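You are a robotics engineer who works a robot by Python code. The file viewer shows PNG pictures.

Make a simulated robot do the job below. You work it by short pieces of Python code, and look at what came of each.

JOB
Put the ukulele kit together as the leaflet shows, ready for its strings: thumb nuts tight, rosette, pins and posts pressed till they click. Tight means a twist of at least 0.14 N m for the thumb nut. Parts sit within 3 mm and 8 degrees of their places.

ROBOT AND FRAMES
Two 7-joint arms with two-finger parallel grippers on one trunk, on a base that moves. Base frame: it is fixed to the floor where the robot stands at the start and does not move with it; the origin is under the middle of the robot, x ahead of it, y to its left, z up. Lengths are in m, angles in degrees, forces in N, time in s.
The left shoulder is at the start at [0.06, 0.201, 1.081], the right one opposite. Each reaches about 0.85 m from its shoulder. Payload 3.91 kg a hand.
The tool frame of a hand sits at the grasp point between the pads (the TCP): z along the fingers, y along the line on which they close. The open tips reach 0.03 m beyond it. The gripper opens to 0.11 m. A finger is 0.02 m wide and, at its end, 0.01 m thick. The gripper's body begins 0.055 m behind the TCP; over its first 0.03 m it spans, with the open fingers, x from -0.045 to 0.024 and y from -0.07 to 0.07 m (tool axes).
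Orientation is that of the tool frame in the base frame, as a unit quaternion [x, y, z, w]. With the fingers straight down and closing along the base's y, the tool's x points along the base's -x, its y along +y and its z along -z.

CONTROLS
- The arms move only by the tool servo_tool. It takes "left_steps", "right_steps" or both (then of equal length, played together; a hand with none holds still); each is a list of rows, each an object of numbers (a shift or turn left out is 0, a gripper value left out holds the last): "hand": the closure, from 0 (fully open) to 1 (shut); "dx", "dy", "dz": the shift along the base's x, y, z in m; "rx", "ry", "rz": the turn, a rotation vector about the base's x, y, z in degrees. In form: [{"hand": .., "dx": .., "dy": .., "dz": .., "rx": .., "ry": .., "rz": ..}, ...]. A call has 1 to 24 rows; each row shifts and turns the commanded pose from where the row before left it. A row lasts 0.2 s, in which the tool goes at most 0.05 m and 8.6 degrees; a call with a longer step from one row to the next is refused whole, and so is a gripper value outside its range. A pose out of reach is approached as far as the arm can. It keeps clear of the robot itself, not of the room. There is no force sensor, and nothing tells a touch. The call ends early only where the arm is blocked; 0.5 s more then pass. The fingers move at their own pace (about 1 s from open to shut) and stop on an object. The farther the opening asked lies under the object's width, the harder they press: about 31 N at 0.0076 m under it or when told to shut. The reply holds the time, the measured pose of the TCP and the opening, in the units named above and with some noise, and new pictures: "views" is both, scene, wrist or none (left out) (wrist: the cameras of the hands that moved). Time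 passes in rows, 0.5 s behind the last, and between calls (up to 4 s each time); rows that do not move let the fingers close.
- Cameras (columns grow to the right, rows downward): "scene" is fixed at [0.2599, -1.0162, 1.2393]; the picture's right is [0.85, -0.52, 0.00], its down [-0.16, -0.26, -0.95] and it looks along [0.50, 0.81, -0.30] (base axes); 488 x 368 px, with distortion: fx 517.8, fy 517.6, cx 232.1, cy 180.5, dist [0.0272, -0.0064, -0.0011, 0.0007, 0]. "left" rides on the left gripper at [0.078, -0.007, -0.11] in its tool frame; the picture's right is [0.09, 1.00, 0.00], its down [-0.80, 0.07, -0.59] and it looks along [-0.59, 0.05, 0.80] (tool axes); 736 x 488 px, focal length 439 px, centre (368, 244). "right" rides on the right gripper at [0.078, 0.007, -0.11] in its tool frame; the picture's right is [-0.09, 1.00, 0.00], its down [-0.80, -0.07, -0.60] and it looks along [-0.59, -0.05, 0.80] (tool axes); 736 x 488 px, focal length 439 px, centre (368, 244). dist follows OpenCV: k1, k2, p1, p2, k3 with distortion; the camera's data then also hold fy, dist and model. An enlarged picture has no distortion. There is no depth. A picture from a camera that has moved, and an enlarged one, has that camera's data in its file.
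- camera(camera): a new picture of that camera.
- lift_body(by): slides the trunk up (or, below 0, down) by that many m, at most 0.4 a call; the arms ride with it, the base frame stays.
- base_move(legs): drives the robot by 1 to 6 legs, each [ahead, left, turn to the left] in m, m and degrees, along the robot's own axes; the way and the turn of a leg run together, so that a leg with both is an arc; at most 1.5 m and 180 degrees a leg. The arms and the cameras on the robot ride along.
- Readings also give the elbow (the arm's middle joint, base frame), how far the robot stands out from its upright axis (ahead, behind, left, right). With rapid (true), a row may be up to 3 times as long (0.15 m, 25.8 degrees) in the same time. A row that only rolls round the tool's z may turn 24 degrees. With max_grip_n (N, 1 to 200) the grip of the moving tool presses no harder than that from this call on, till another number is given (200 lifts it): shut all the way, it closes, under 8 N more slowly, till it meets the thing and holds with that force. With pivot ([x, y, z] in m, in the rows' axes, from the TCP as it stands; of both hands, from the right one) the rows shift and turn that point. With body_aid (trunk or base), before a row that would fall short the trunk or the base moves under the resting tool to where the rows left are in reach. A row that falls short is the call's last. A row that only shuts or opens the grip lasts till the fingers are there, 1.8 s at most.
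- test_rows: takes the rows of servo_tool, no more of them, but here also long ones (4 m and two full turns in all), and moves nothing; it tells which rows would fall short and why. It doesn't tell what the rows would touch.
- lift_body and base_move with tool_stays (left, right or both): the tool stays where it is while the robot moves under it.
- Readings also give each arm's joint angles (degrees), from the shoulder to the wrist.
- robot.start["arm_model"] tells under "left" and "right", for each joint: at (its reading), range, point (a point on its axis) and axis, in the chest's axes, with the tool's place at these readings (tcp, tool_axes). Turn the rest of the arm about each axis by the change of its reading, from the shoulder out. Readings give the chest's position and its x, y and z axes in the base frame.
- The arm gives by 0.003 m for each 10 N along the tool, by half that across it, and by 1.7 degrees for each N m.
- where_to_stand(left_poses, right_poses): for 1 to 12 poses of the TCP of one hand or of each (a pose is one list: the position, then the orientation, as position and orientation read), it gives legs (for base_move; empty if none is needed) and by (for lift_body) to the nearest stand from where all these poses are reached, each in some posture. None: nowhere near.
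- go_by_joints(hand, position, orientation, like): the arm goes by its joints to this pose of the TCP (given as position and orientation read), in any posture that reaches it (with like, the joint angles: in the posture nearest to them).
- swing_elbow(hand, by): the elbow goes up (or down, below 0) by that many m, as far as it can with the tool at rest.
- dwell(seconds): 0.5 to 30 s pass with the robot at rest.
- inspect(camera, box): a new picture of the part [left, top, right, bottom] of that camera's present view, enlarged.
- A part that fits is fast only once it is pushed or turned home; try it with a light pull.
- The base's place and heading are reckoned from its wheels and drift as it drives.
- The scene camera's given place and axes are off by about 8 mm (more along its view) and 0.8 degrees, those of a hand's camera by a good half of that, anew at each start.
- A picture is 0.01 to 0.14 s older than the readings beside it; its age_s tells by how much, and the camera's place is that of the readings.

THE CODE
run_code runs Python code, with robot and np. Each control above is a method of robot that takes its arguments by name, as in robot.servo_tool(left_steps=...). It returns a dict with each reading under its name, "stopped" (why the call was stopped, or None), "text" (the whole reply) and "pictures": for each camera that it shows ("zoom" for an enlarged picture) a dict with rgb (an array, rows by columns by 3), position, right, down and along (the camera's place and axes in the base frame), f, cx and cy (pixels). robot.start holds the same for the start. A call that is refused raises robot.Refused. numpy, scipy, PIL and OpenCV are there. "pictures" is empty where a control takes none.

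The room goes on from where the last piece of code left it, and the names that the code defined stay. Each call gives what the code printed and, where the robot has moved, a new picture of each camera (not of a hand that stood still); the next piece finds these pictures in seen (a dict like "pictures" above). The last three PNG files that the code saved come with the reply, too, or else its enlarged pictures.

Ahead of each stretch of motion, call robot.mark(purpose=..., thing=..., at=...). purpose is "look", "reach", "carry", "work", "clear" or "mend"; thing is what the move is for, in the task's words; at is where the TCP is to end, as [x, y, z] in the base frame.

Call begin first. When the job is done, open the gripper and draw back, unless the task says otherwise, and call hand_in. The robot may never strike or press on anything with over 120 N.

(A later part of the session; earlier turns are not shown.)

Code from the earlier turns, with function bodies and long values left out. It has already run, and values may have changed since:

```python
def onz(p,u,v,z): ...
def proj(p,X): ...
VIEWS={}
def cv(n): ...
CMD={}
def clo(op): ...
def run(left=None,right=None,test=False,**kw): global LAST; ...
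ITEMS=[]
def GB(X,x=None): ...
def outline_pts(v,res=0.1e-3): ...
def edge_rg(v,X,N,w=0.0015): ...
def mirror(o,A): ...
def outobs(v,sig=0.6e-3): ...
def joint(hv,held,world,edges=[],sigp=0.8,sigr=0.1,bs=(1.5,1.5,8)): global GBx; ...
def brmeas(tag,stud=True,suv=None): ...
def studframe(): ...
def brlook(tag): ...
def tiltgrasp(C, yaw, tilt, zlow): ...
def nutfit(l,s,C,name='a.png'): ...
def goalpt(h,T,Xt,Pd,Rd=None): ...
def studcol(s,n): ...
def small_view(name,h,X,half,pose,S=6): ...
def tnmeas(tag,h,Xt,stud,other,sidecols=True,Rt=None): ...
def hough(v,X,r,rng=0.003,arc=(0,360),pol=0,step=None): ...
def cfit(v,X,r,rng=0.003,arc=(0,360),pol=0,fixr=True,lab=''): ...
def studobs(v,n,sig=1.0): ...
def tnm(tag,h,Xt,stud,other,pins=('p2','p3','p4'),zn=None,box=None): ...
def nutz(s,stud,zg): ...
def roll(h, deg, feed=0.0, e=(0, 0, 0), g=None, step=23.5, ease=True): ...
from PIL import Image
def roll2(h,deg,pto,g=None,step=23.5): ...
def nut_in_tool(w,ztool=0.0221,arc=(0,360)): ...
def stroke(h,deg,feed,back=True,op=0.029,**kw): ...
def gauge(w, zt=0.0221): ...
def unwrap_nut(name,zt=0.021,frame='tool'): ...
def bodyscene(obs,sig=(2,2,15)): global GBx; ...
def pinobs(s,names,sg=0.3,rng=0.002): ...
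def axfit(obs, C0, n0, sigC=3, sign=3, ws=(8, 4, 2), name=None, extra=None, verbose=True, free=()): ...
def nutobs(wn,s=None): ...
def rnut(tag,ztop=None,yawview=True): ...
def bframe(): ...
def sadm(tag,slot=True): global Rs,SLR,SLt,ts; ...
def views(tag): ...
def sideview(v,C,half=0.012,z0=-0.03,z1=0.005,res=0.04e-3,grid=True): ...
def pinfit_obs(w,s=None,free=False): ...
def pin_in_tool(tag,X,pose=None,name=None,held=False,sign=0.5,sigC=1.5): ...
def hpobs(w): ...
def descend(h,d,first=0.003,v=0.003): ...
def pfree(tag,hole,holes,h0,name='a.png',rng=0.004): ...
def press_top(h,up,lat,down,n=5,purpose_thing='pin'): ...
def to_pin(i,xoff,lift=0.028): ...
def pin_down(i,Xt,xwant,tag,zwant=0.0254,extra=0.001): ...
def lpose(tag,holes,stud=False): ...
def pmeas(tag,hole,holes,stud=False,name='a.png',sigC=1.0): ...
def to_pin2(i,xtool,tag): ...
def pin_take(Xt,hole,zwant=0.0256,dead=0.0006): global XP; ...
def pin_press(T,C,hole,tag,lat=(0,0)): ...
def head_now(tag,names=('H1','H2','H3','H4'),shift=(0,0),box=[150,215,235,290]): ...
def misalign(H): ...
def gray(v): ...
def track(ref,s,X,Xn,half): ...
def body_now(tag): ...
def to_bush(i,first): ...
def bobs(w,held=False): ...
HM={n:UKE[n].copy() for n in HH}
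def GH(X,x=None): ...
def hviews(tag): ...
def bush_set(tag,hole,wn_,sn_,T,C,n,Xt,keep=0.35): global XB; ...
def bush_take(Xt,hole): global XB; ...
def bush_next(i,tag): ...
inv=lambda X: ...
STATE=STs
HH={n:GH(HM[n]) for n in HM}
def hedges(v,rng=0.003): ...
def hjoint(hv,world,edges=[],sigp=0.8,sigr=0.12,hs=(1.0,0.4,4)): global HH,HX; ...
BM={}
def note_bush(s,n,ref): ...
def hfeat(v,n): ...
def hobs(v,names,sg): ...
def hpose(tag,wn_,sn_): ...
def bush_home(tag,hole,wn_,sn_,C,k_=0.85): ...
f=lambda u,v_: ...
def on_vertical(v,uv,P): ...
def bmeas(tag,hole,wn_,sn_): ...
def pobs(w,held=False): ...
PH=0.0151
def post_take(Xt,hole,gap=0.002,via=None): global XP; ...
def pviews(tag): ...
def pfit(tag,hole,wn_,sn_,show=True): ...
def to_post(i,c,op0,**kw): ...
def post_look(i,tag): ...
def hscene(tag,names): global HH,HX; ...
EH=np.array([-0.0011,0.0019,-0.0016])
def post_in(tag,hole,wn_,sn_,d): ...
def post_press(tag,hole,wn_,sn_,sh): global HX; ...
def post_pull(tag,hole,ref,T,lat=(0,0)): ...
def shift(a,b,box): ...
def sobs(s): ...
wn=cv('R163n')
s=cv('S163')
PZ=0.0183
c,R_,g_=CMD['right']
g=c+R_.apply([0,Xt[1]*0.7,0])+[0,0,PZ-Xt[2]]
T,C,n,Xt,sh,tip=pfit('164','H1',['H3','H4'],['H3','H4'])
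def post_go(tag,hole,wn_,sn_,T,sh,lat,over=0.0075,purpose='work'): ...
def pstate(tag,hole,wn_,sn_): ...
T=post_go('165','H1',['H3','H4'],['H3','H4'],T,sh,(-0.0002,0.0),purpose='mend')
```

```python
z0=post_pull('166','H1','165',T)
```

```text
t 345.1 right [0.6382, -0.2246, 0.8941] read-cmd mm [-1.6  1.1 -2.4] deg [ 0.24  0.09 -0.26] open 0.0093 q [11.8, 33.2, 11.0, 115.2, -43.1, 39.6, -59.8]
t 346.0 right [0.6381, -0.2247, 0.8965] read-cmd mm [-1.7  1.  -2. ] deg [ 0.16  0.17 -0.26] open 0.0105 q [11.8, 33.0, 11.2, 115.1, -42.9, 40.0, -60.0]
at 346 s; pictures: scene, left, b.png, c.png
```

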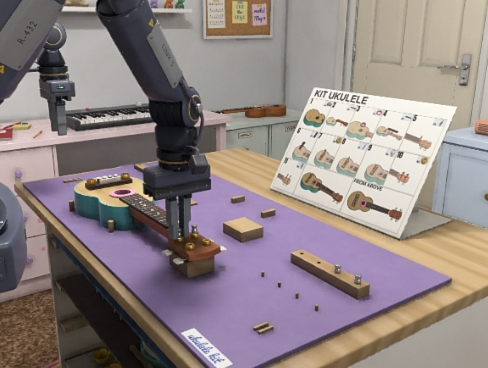

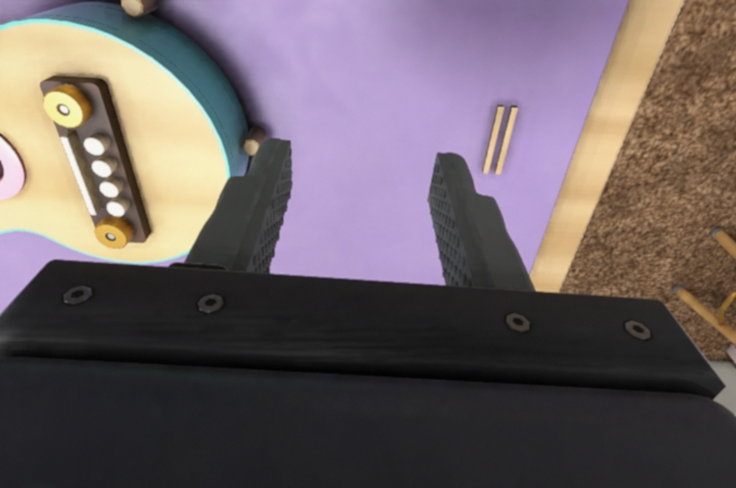

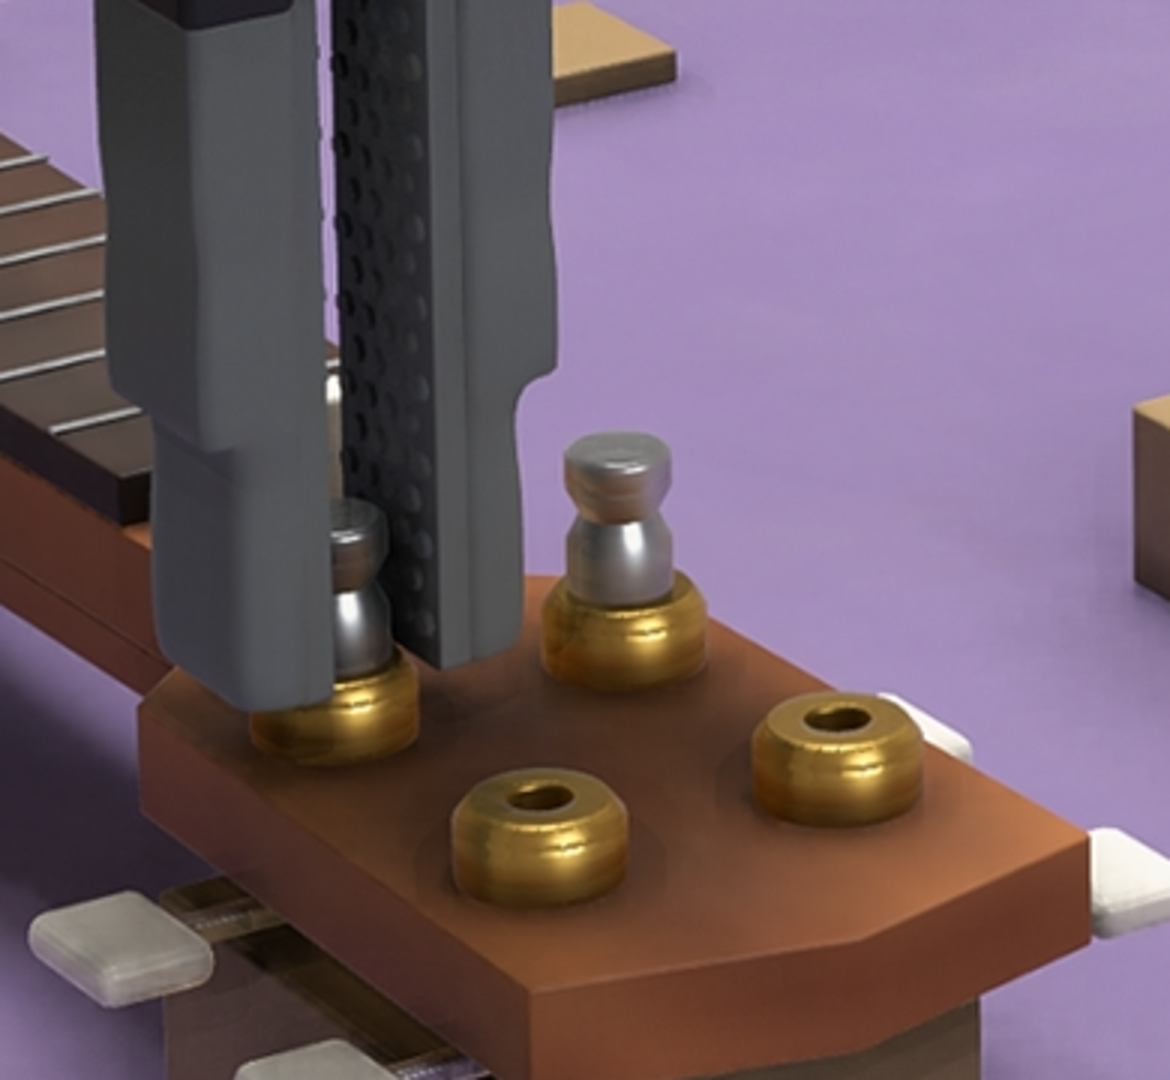

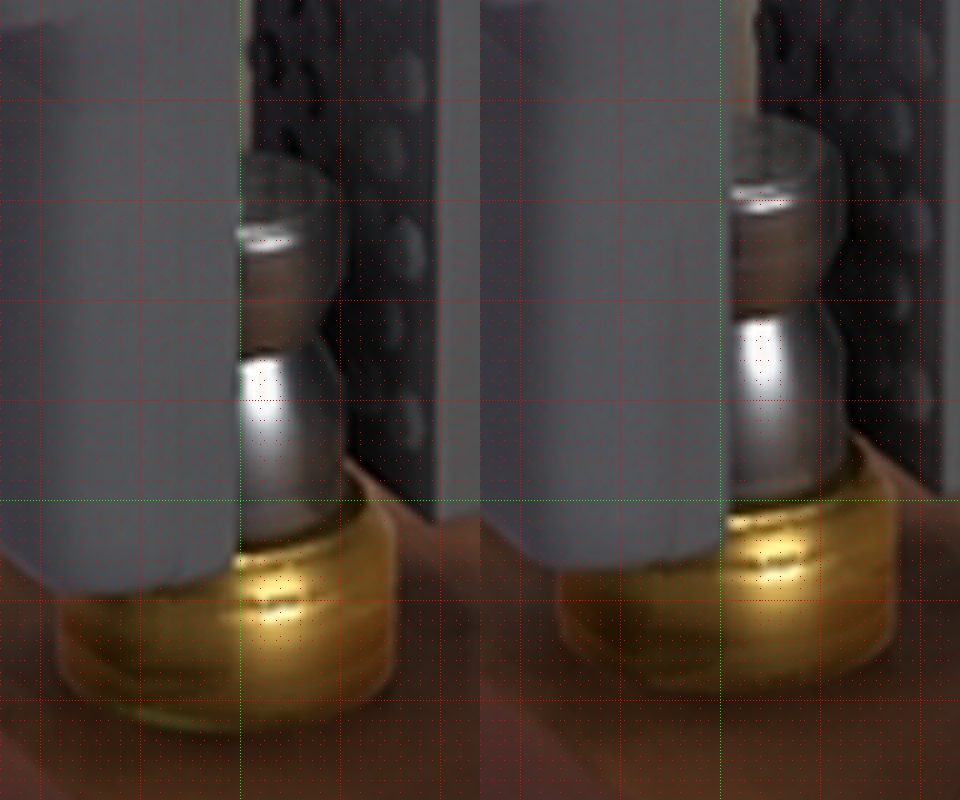

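```python
PZ=0.0186;ERP=np.array([-0.0013,0.0003,-0.0034])
def post_off(z0):
    c,R_,g_=CMD['right']
    robot.mark(purpose='clear',thing='post',at=[float(x) for x in z0+[0,0,0.028]])
    run(right=[(z0,R_,1.0),(z0,R_,1.0),(z0,R_,clo(0.018))])
post_off(z0);to_post(2,z0,0.018,max_grip_n=200);STATE['H1']='post'
Xt=post_look(2,'167');HX=np.array([1.8,-0.4,4.0]);hscene('167',['H3','H4']);body_now('167');misalign(HH)
Image.fromarray(np.hstack([sideview(cv('S167'),GH(HM[k])+[0,0,0.0079],z0=-0.015,z1=0.025,res=0.05e-3) for k in ('H1','H2')])).save('c.png')
```

```text
t 348.5 right [0.6375, -0.2233, 0.8948] read-cmd mm [-2.3  2.4 -1.7] deg [-0.    0.16 -0.26] open 0.0174 q [11.6, 33.2, 10.8, 115.2, -43.4, 39.6, -59.6]
14 every row is in reach
t 351.9 right [0.8371, -0.4255, 0.8628] read-cmd mm [-1.2 -0.2 -2.5] deg [ 0.07  0.24 -0.26] open 0.0216 q [26.8, 61.3, 13.6, 49.2, -33.7, 66.6, -101.0]
C [ 0.8373 -0.4264  0.8437] tilt deg [ 0.05 -0.47] sd [0.03 0.22 0.34 0.17 0.29] free [] med [0.2, 0.2, -0.1, -1.1, -0.2, -0.7] mad [0.5, 0.3, 0.1, 1.1, 0.2, 0.7]
in tool [ 0.87 -0.05 18.88] err [-1.3  1.2 -3.1]
head [ 2.44 -0.66  4.85] [-0.3 -0.1  0.2 -0.3  0.4 -0.9  0.2]
body [ 1.73  0.31 -0.3 ] sd [0.04 0.09 0.74] [-0.2 -0.4 -0.6  0.4 -1.4 -0.2  1.4  0.6  0.7 -0.3]
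[1.0, 0.99, 0.99, 1.0, 1.0]
head minus body line mm {'H1': [0.7, -1.1], 'H2': [0.7, -0.9], 'H3': [0.9, -1.0], 'H4': [0.9, -0.9]}
at 352 s; pictures: scene, right, a.png, b.png, c.png
```

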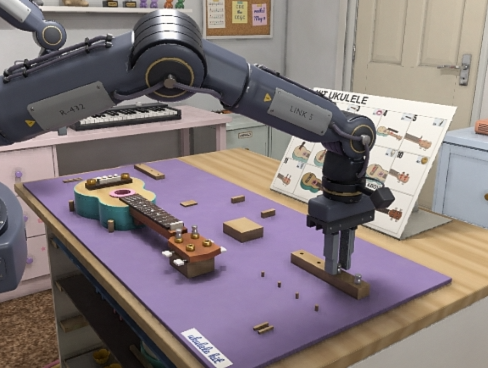

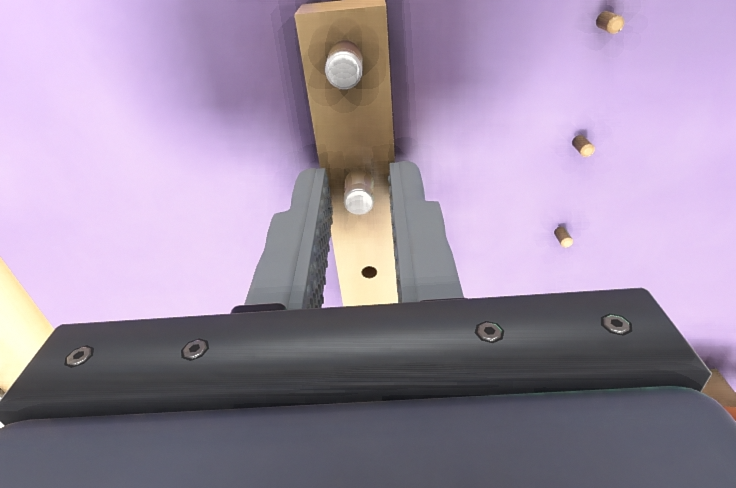

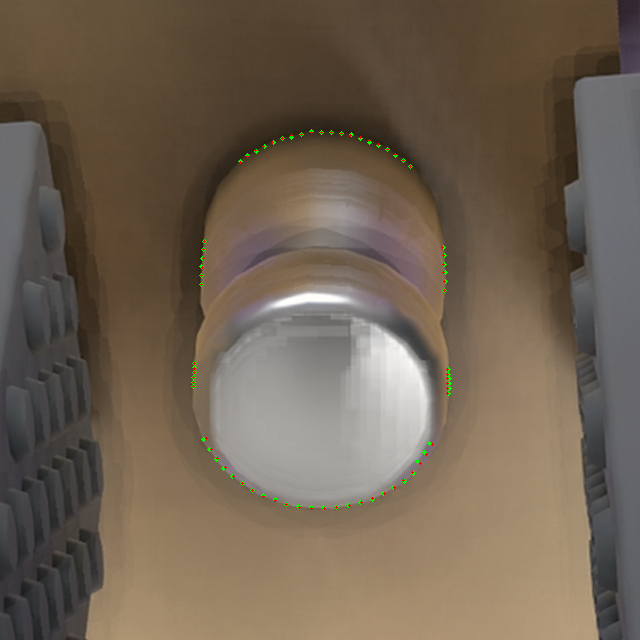

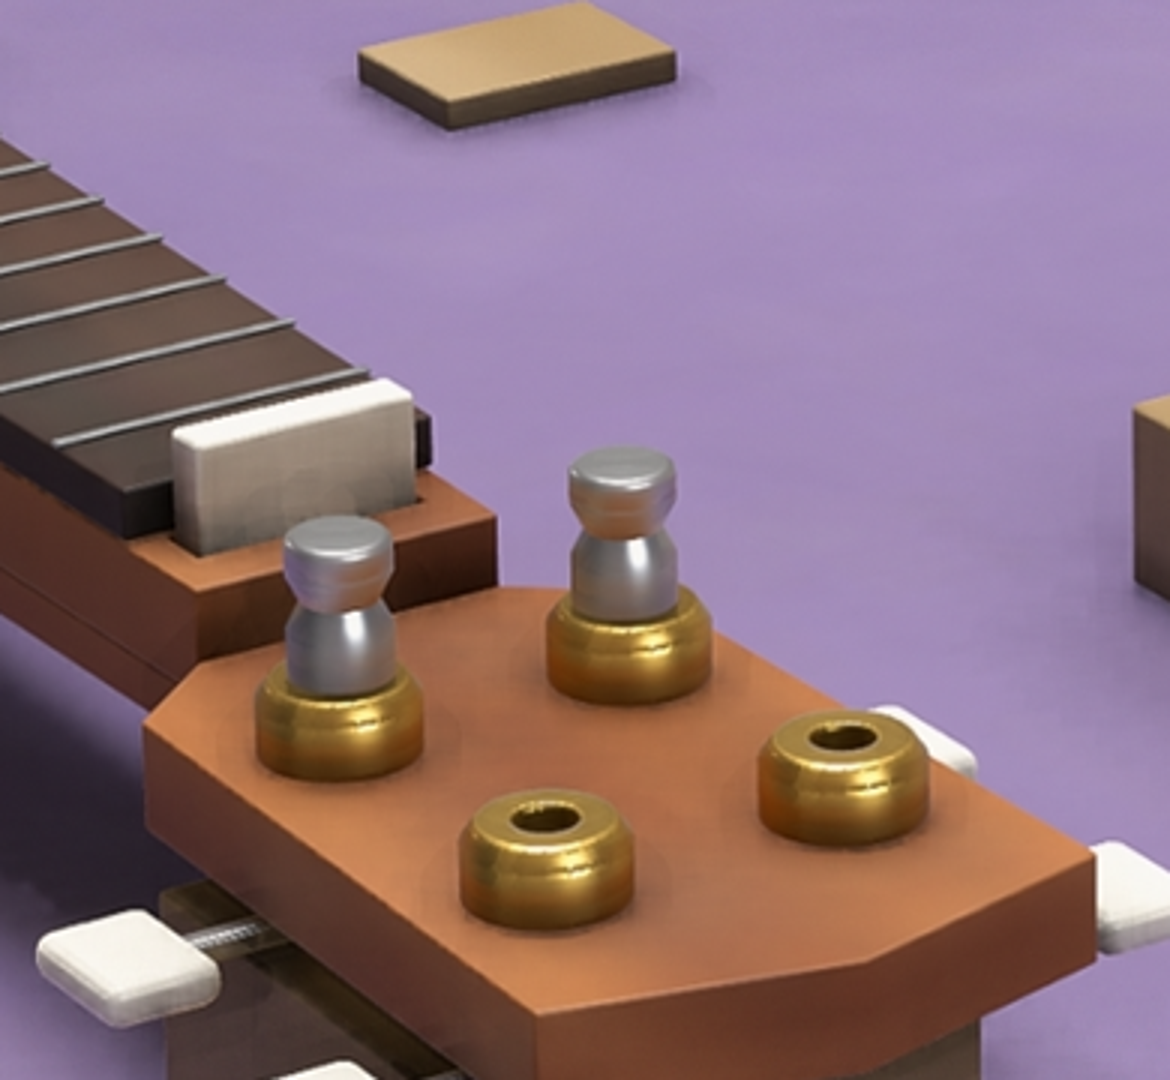

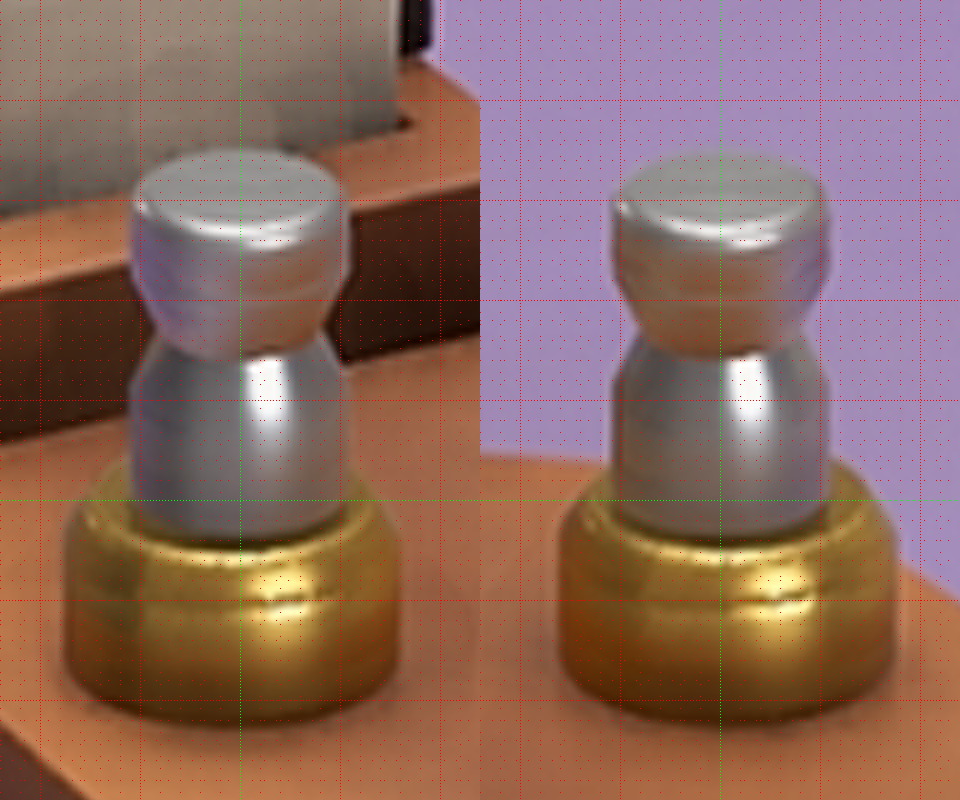

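```python
EH=np.array([-0.0014,0.0020,-0.0016])
post_take(Xt+[0.0003,0,-0.0006],'H4',gap=0.003)
pviews('168');T,C,n,Xt,sh,tip=pfit('168','H4',['H3'],['H3','H4'])
print('tip - hole',((tip+GH(BM['H4'])-GH(HM['H4']))*1000).round(2))
```

```text
t 352.6 right [0.8372, -0.4253, 0.8631] read-cmd mm [-1.1  0.  -2.2] deg [ 0.15  0.33 -0.1 ] open 0.0095 q [26.8, 61.3, 13.6, 49.1, -33.7, 66.7, -101.0]
13 every row is in reach
t 355.7 right [0.6747, -0.2619, 0.9178] read-cmd mm [-0.4  1.7 -1.4] deg [ 0.15  0.33 -0.1 ] open 0.0095 q [17.2, 32.7, 13.8, 106.0, -38.7, 47.2, -70.4]
tcp-cmd [-0.46  1.68 -1.73] corr [ 0.04  0.46 -0.12 -0.12  0.46 -1.12] head [ 2.5  -0.65  5.48] res [-1.0, 1.2, -0.1, 0.0, 0.1, 0.1] edges 36 0.17
C [ 0.6745 -0.2624  0.8974] tilt deg [0.21 0.22] sd [0.04 0.12 0.18 0.15 0.19] free [] med [-0.2, -0.4, -0.1, -0.4, 0.4, 0.1, 0.2, 0.2, 0.3] mad [0.2, 0.4, 0.1, 0.4, 0.4, 0.1, 0.2, 0.3, 0.3]
tool [ 0.45  0.08 20.09] shoulder-bush [ 0.59  0.36 19.06] tip [0.52 0.3  1.06] fingertips over bushing 23.55
tip - hole [0.81 1.17 8.96]
at 356 s; pictures: scene, right, b.png, a.png, c.png
```

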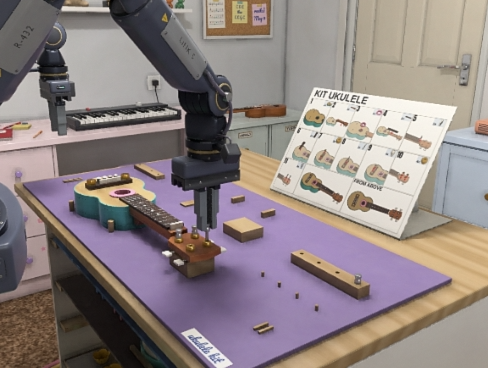

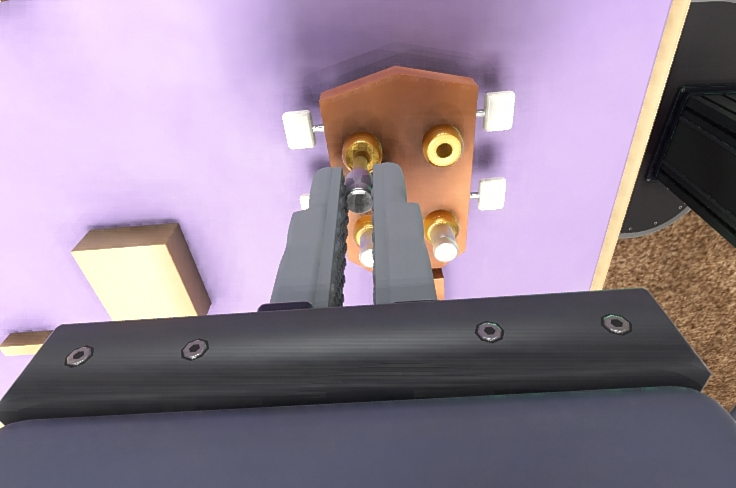

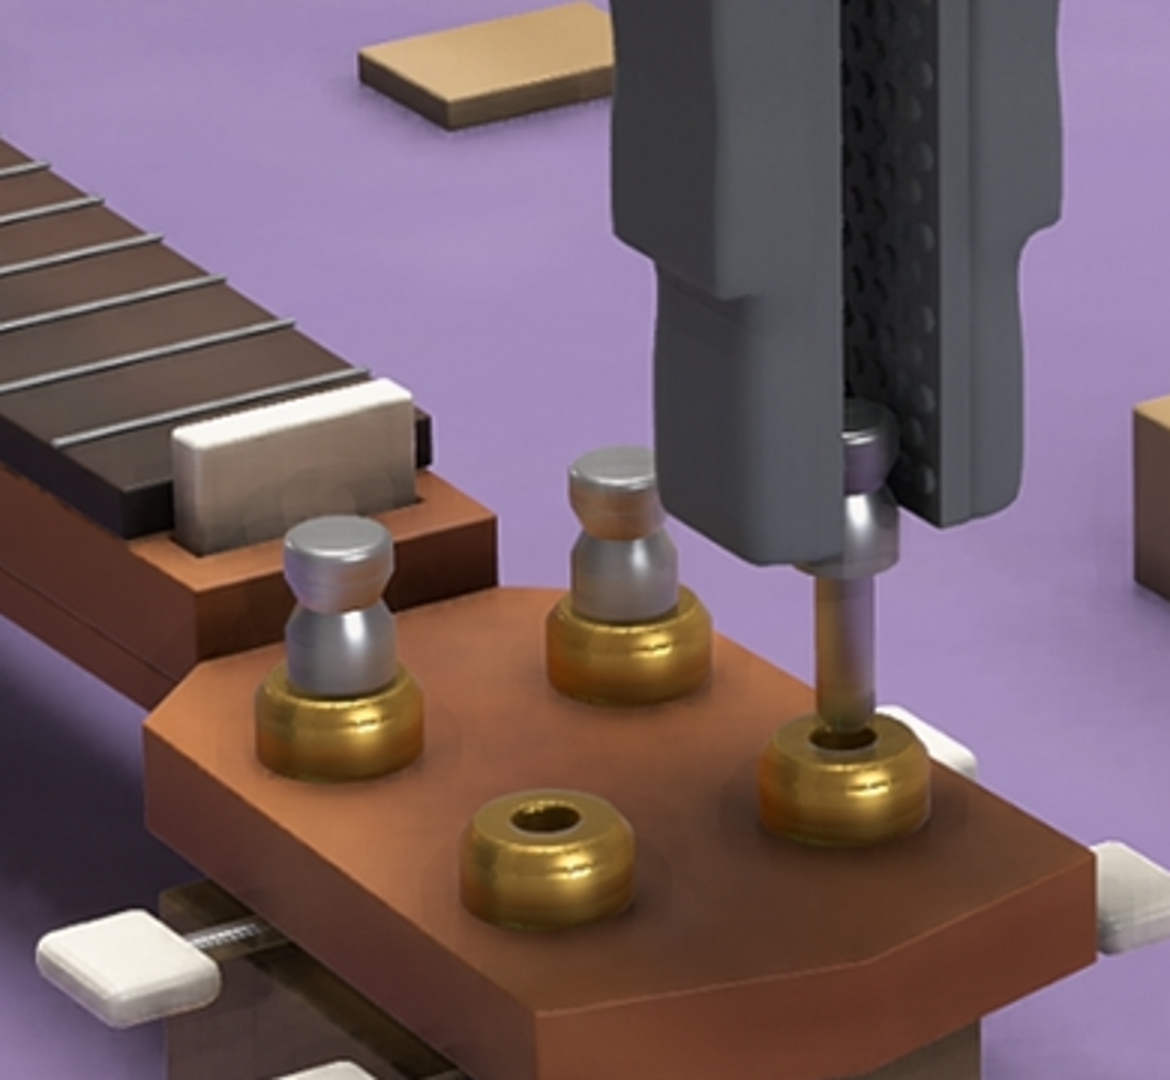

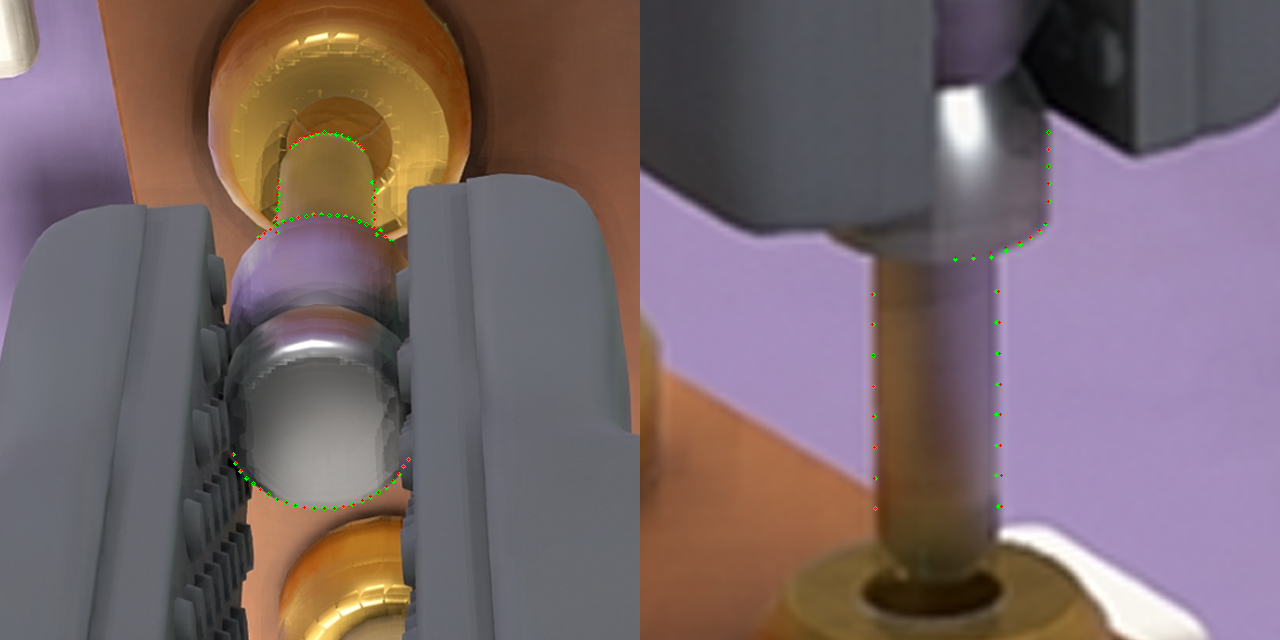

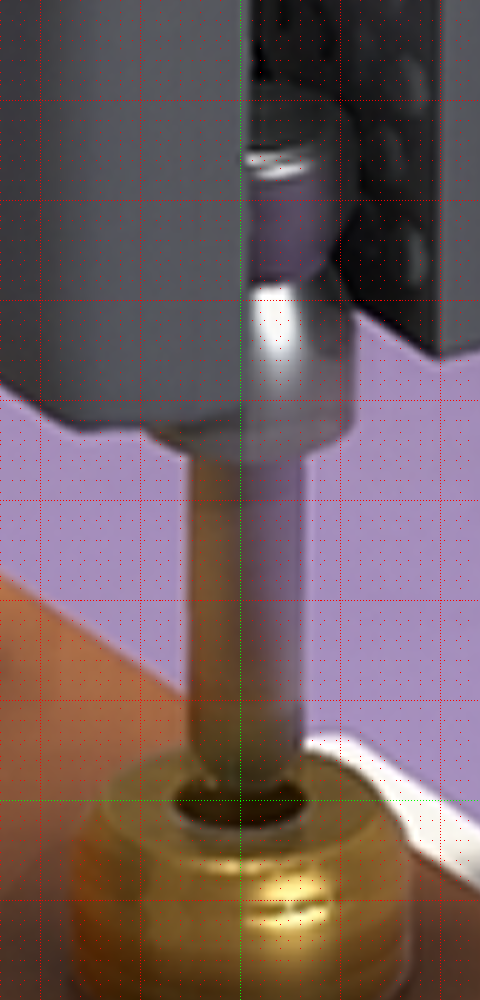

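```python
XP=Xt
T=post_go('169','H4',['H3'],['H3'],T,sh,(-0.0002,-0.0008),over=0.0085)
```

```text
t 358.1 right [0.6718, -0.2638, 0.8962] read-cmd mm [-3.1  0.6  4.7] deg [-0.09  0.4  -0.1 ] open 0.0095 q [17.2, 35.2, 12.4, 106.2, -40.4, 44.5, -69.3]
tcp-cmd [-1.26  1.7   5.7 ] corr [ 1.58  0.6   0.77 -0.19 -0.13 -0.3 ] head [ 2.35 -0.47  5.49] res [-0.4, 1.4, -0.0, 0.6] edges 28 0.11
fingertips over bushing 3.29 post top in tool if seated [ 0.7   0.19 18.59]
at 358 s; pictures: scene, right, left, b.png, c.png, a.png
```

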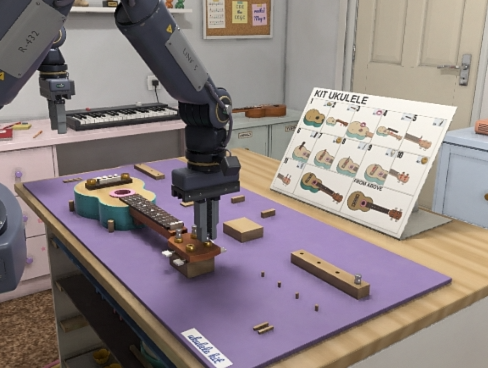

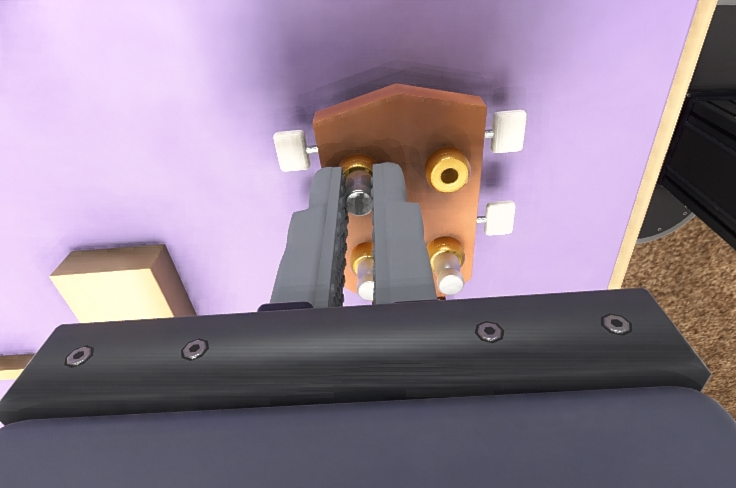

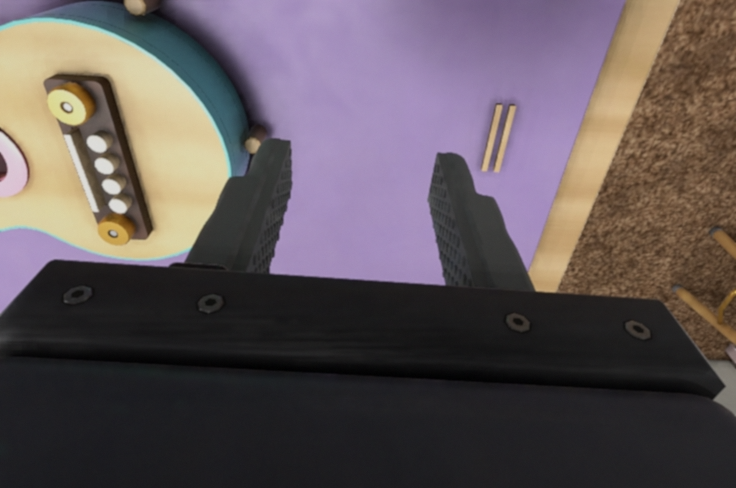

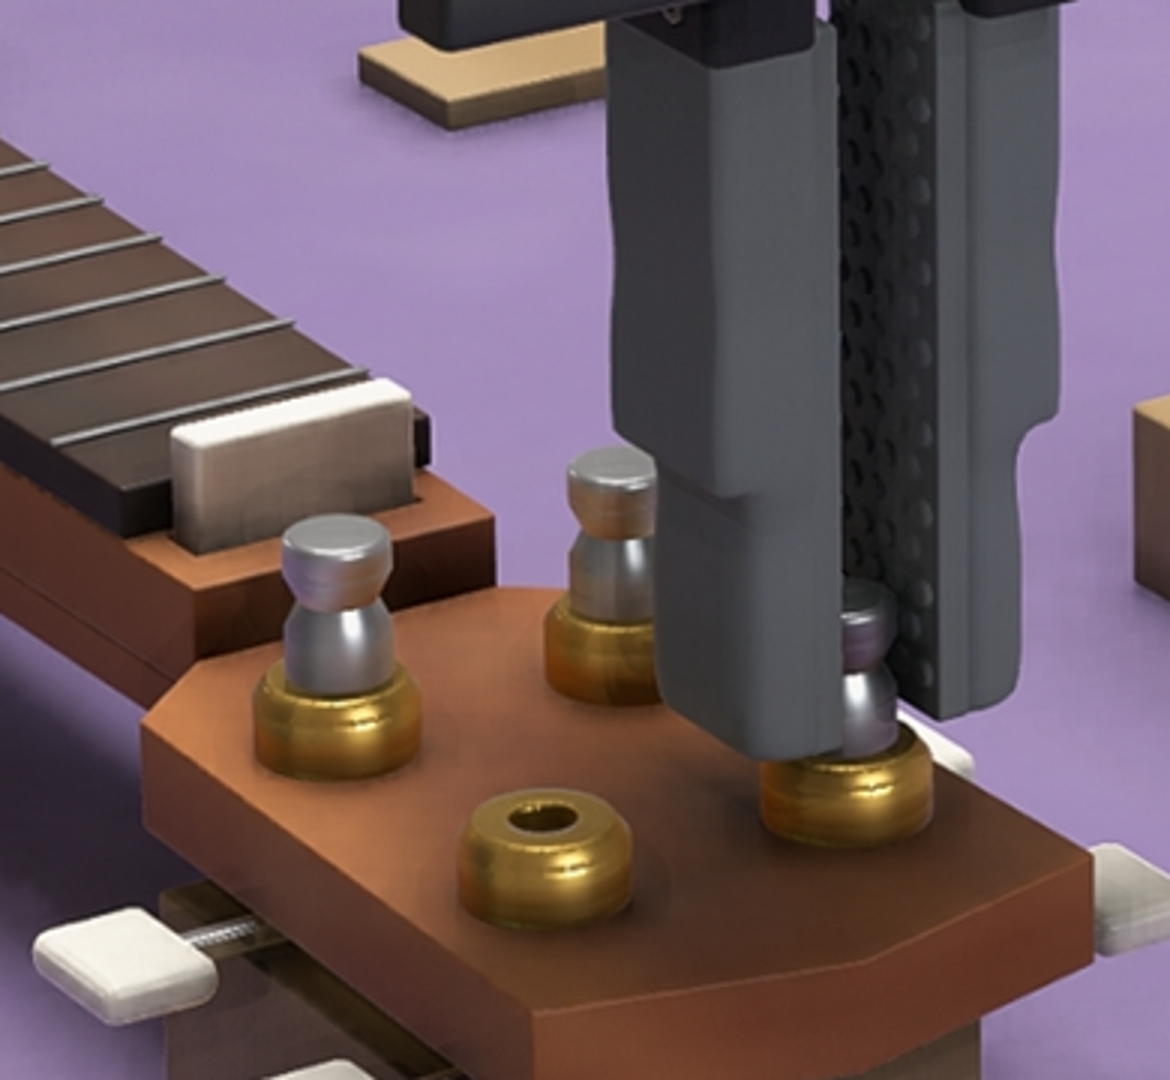

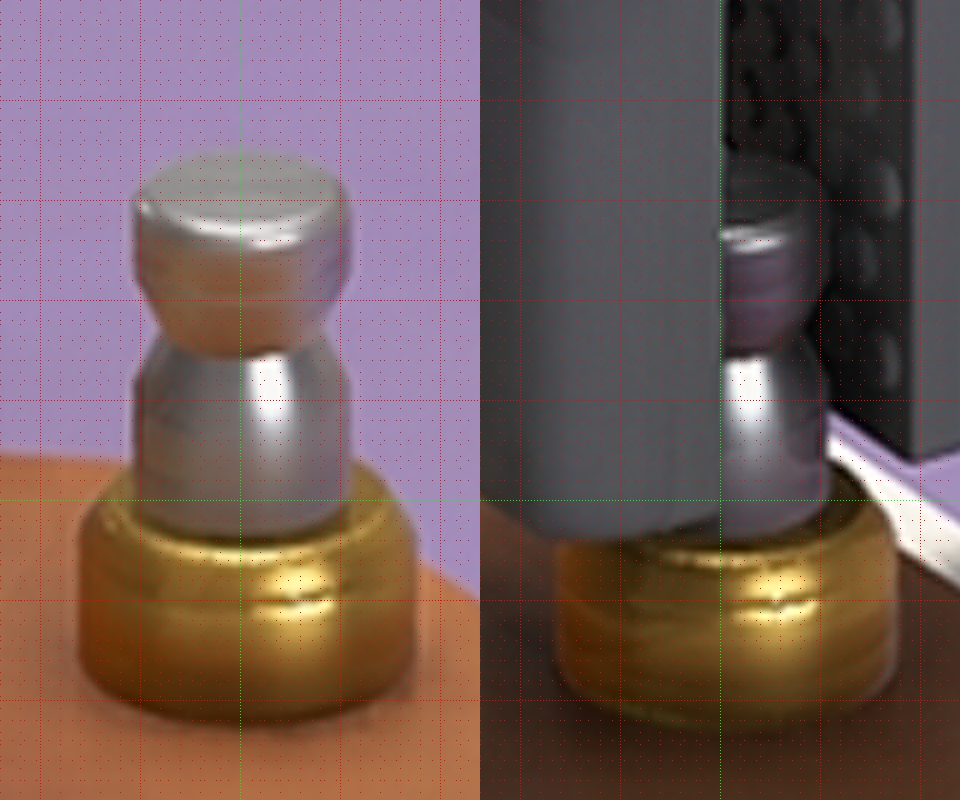

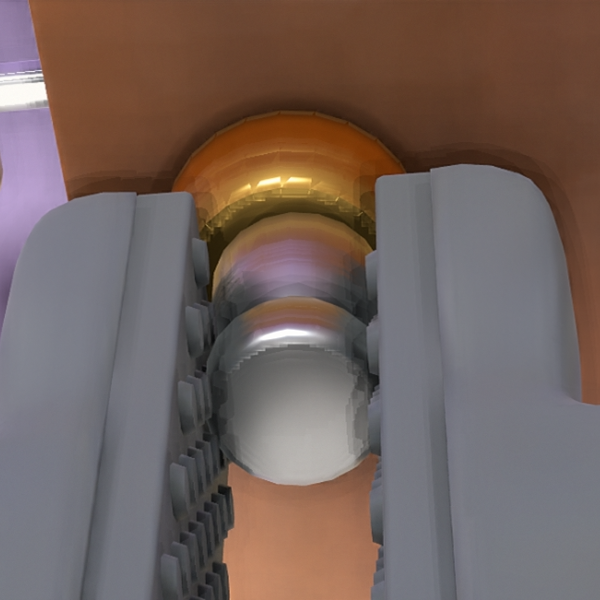

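```python
z0=post_pull('170','H4','169',T)
```

```text
t 358.7 right [0.6718, -0.2638, 0.8962] read-cmd mm [-3.1  0.6 -2.6] deg [-0.    0.16 -0.26] open 0.0095 q [17.3, 35.0, 12.4, 106.5, -40.5, 44.2, -69.2]
t 359.9 right [0.6751, -0.2639, 0.8979] read-cmd mm [ 0.2  0.5 -2.9] deg [ 0.07  0.24 -0.26] open 0.0106 q [17.3, 34.9, 12.6, 106.3, -40.2, 44.6, -69.4]
at 360 s; pictures: scene, left, b.png, c.png
```

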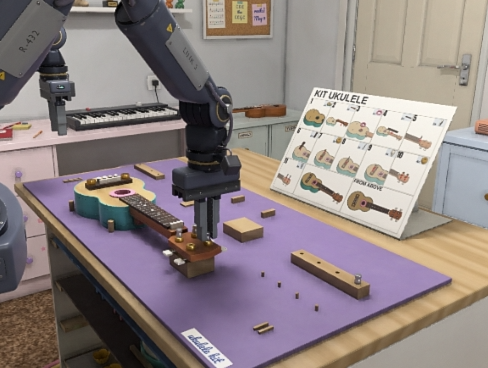

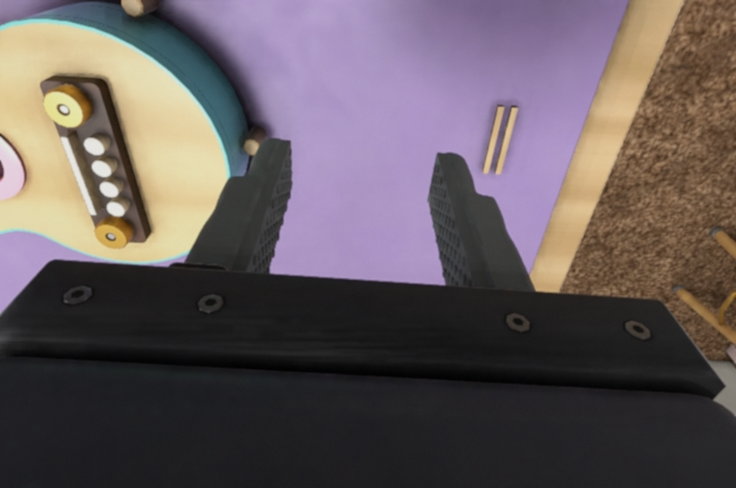

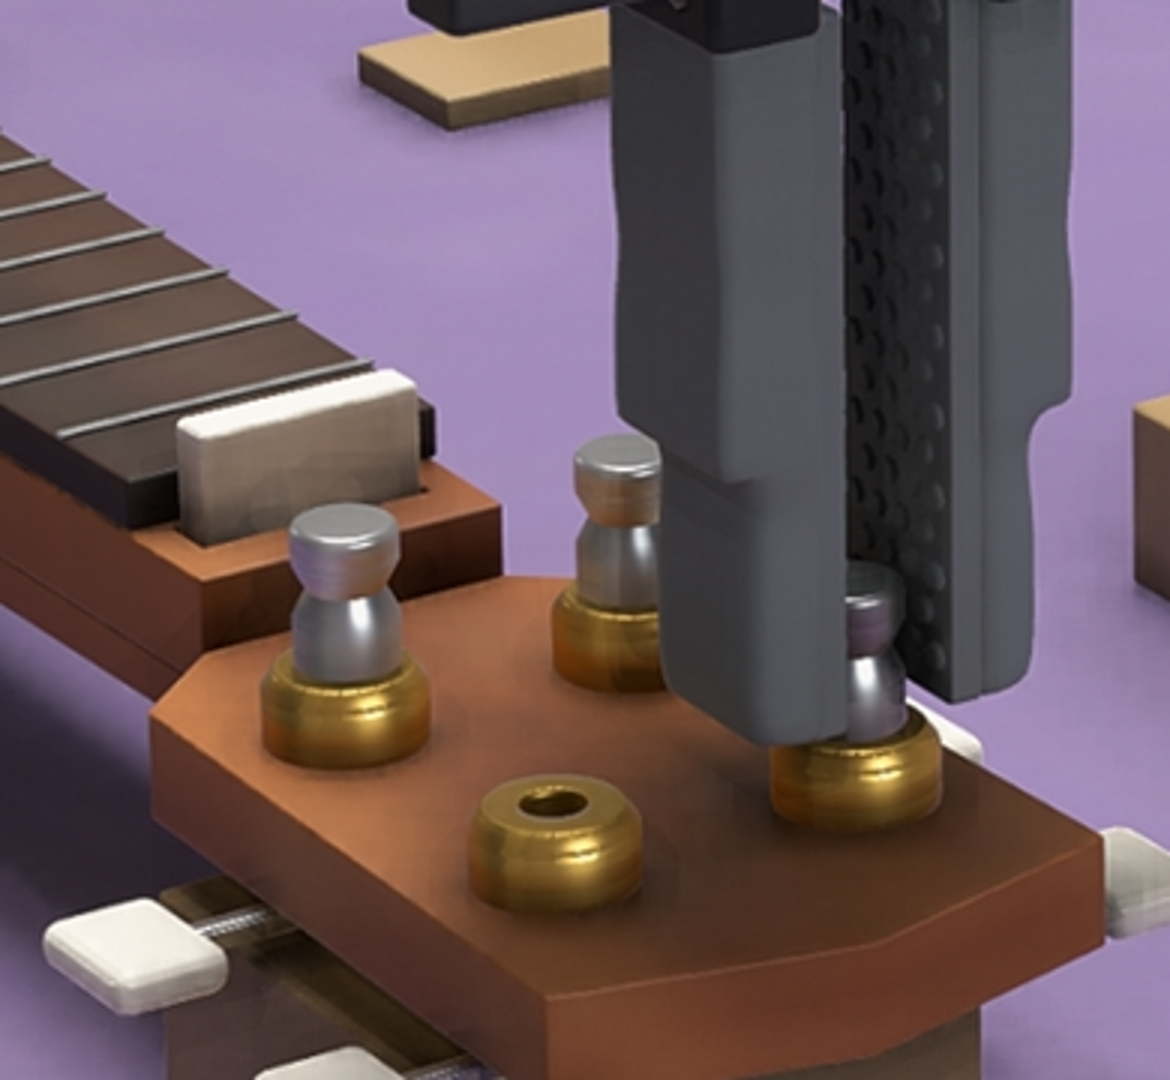

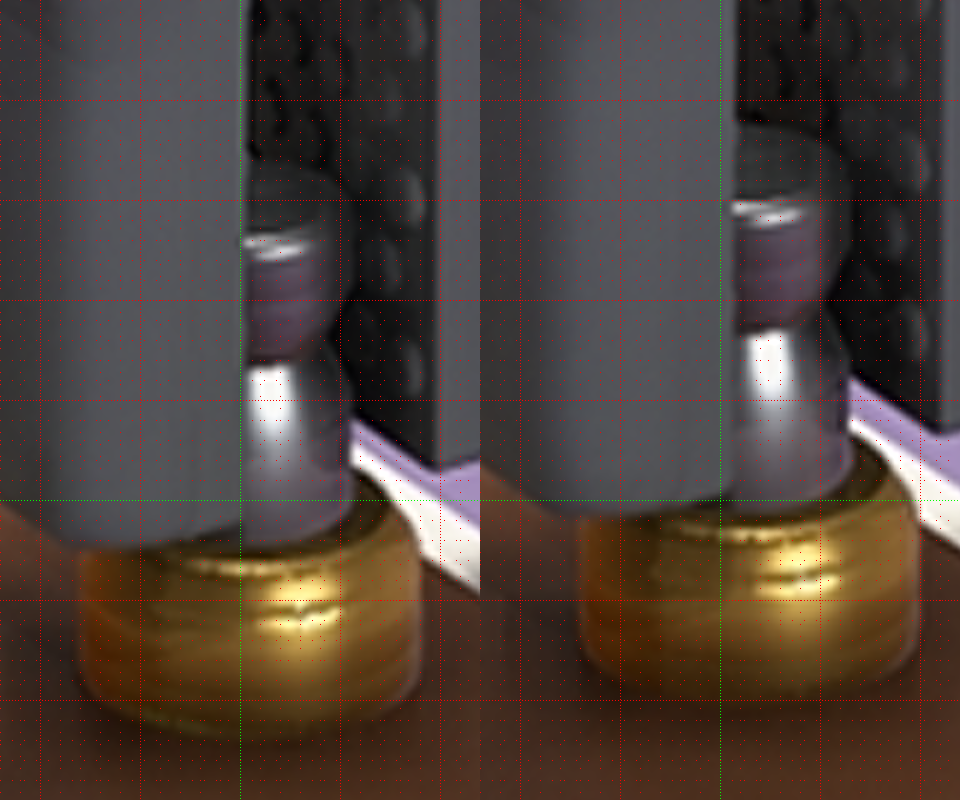

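```python
z0=z0+[-0.0013,0,0];ERP=np.array([-0.0013,0.0006,-0.0028])
post_off(z0);to_post(3,z0,0.018,max_grip_n=200);STATE['H4']='post'
Xt=post_look(3,'171')
def hposts(tag,names,bush=()):
    global HX,HH
    s=cv('S'+tag);off=[]
    for k in names:
        X=GH(HM[k])+[0,0,0.0233];C,n=axfit(sobs(s),X,[0,0,1],sigC=1.5,sign=0.3,ws=(14,7,3),verbose=False)
        d=X-s['position'];d[2]=0;d/=np.linalg.norm(d);rt=np.array([d[1],-d[0],0]);Y=onz(s,*proj(s,C),X[2]);off.append((Y-X)@rt/(rt@[1,0.05,0]));print(k,'lateral',round((Y-X)@rt*1000,2),'up',round((C-X)[2]*1000,2),'along',round((Y-X)@d*1000,2))
    m=np.mean(off)*1000;HX=HX+[m,0.0*m,m/0.28*0.9];HH={n:GH(HM[n]) for n in HM};print('head',HX.round(2))
hposts('171',['H1','H2','H4']);body_now('171');misalign(HH)
Image.fromarray(np.hstack([sideview(cv('S171'),GH(HM[k])+[0,0,0.0079],z0=-0.015,z1=0.025,res=0.05e-3) for k in ('H1','H2','H4')])).save('c.png')
```

```text
t 361.9 right [0.6725, -0.2641, 0.8961] read-cmd mm [-1.1  0.3 -2.7] deg [ 0.56  0.26 -0.17] open 0.0197 q [17.7, 35.0, 12.6, 106.6, -40.1, 44.0, -69.7]
13 every row is in reach
t 365.0 right [0.8397, -0.4709, 0.8627] read-cmd mm [-0.9 -0.6 -2. ] deg [ 0.24  0.09 -0.1 ] open 0.0217 q [29.7, 64.6, 14.4, 39.3, -32.9, 71.0, -107.9]
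C [ 0.8384 -0.4709  0.8436] tilt deg [0.09 0.15] sd [0.03 0.22 0.34 0.18 0.31] free [] med [-0.2, -0.5, 0.8, 1.1, -0.1, 0.0] mad [0.6, 1.2, 0.8, 1.1, 0.1, 0.4]
in tool [ 0.79  1.13 18.74] err [-0.2  1.4 -2.7]
H1 lateral -0.52 up 0.08 along 0.28
H2 lateral -0.39 up 0.02 along 0.14
H4 lateral -0.55 up 0.11 along 0.4
head [ 1.78 -0.47  3.68]
body [ 1.75  0.34 -0.36] sd [0.04 0.09 0.74] [-0.2 -0.5 -0.8  0.4 -1.3 -0.4  1.4  0.9  0.8 -0.2]
[1.0, 0.99, 0.99, 1.0, 1.0]
head minus body line mm {'H1': [0.1, -0.9], 'H2': [0.1, -0.7], 'H3': [0.3, -0.9], 'H4': [0.3, -0.7]}
at 365 s; pictures: scene, right, a.png, b.png, c.png
```

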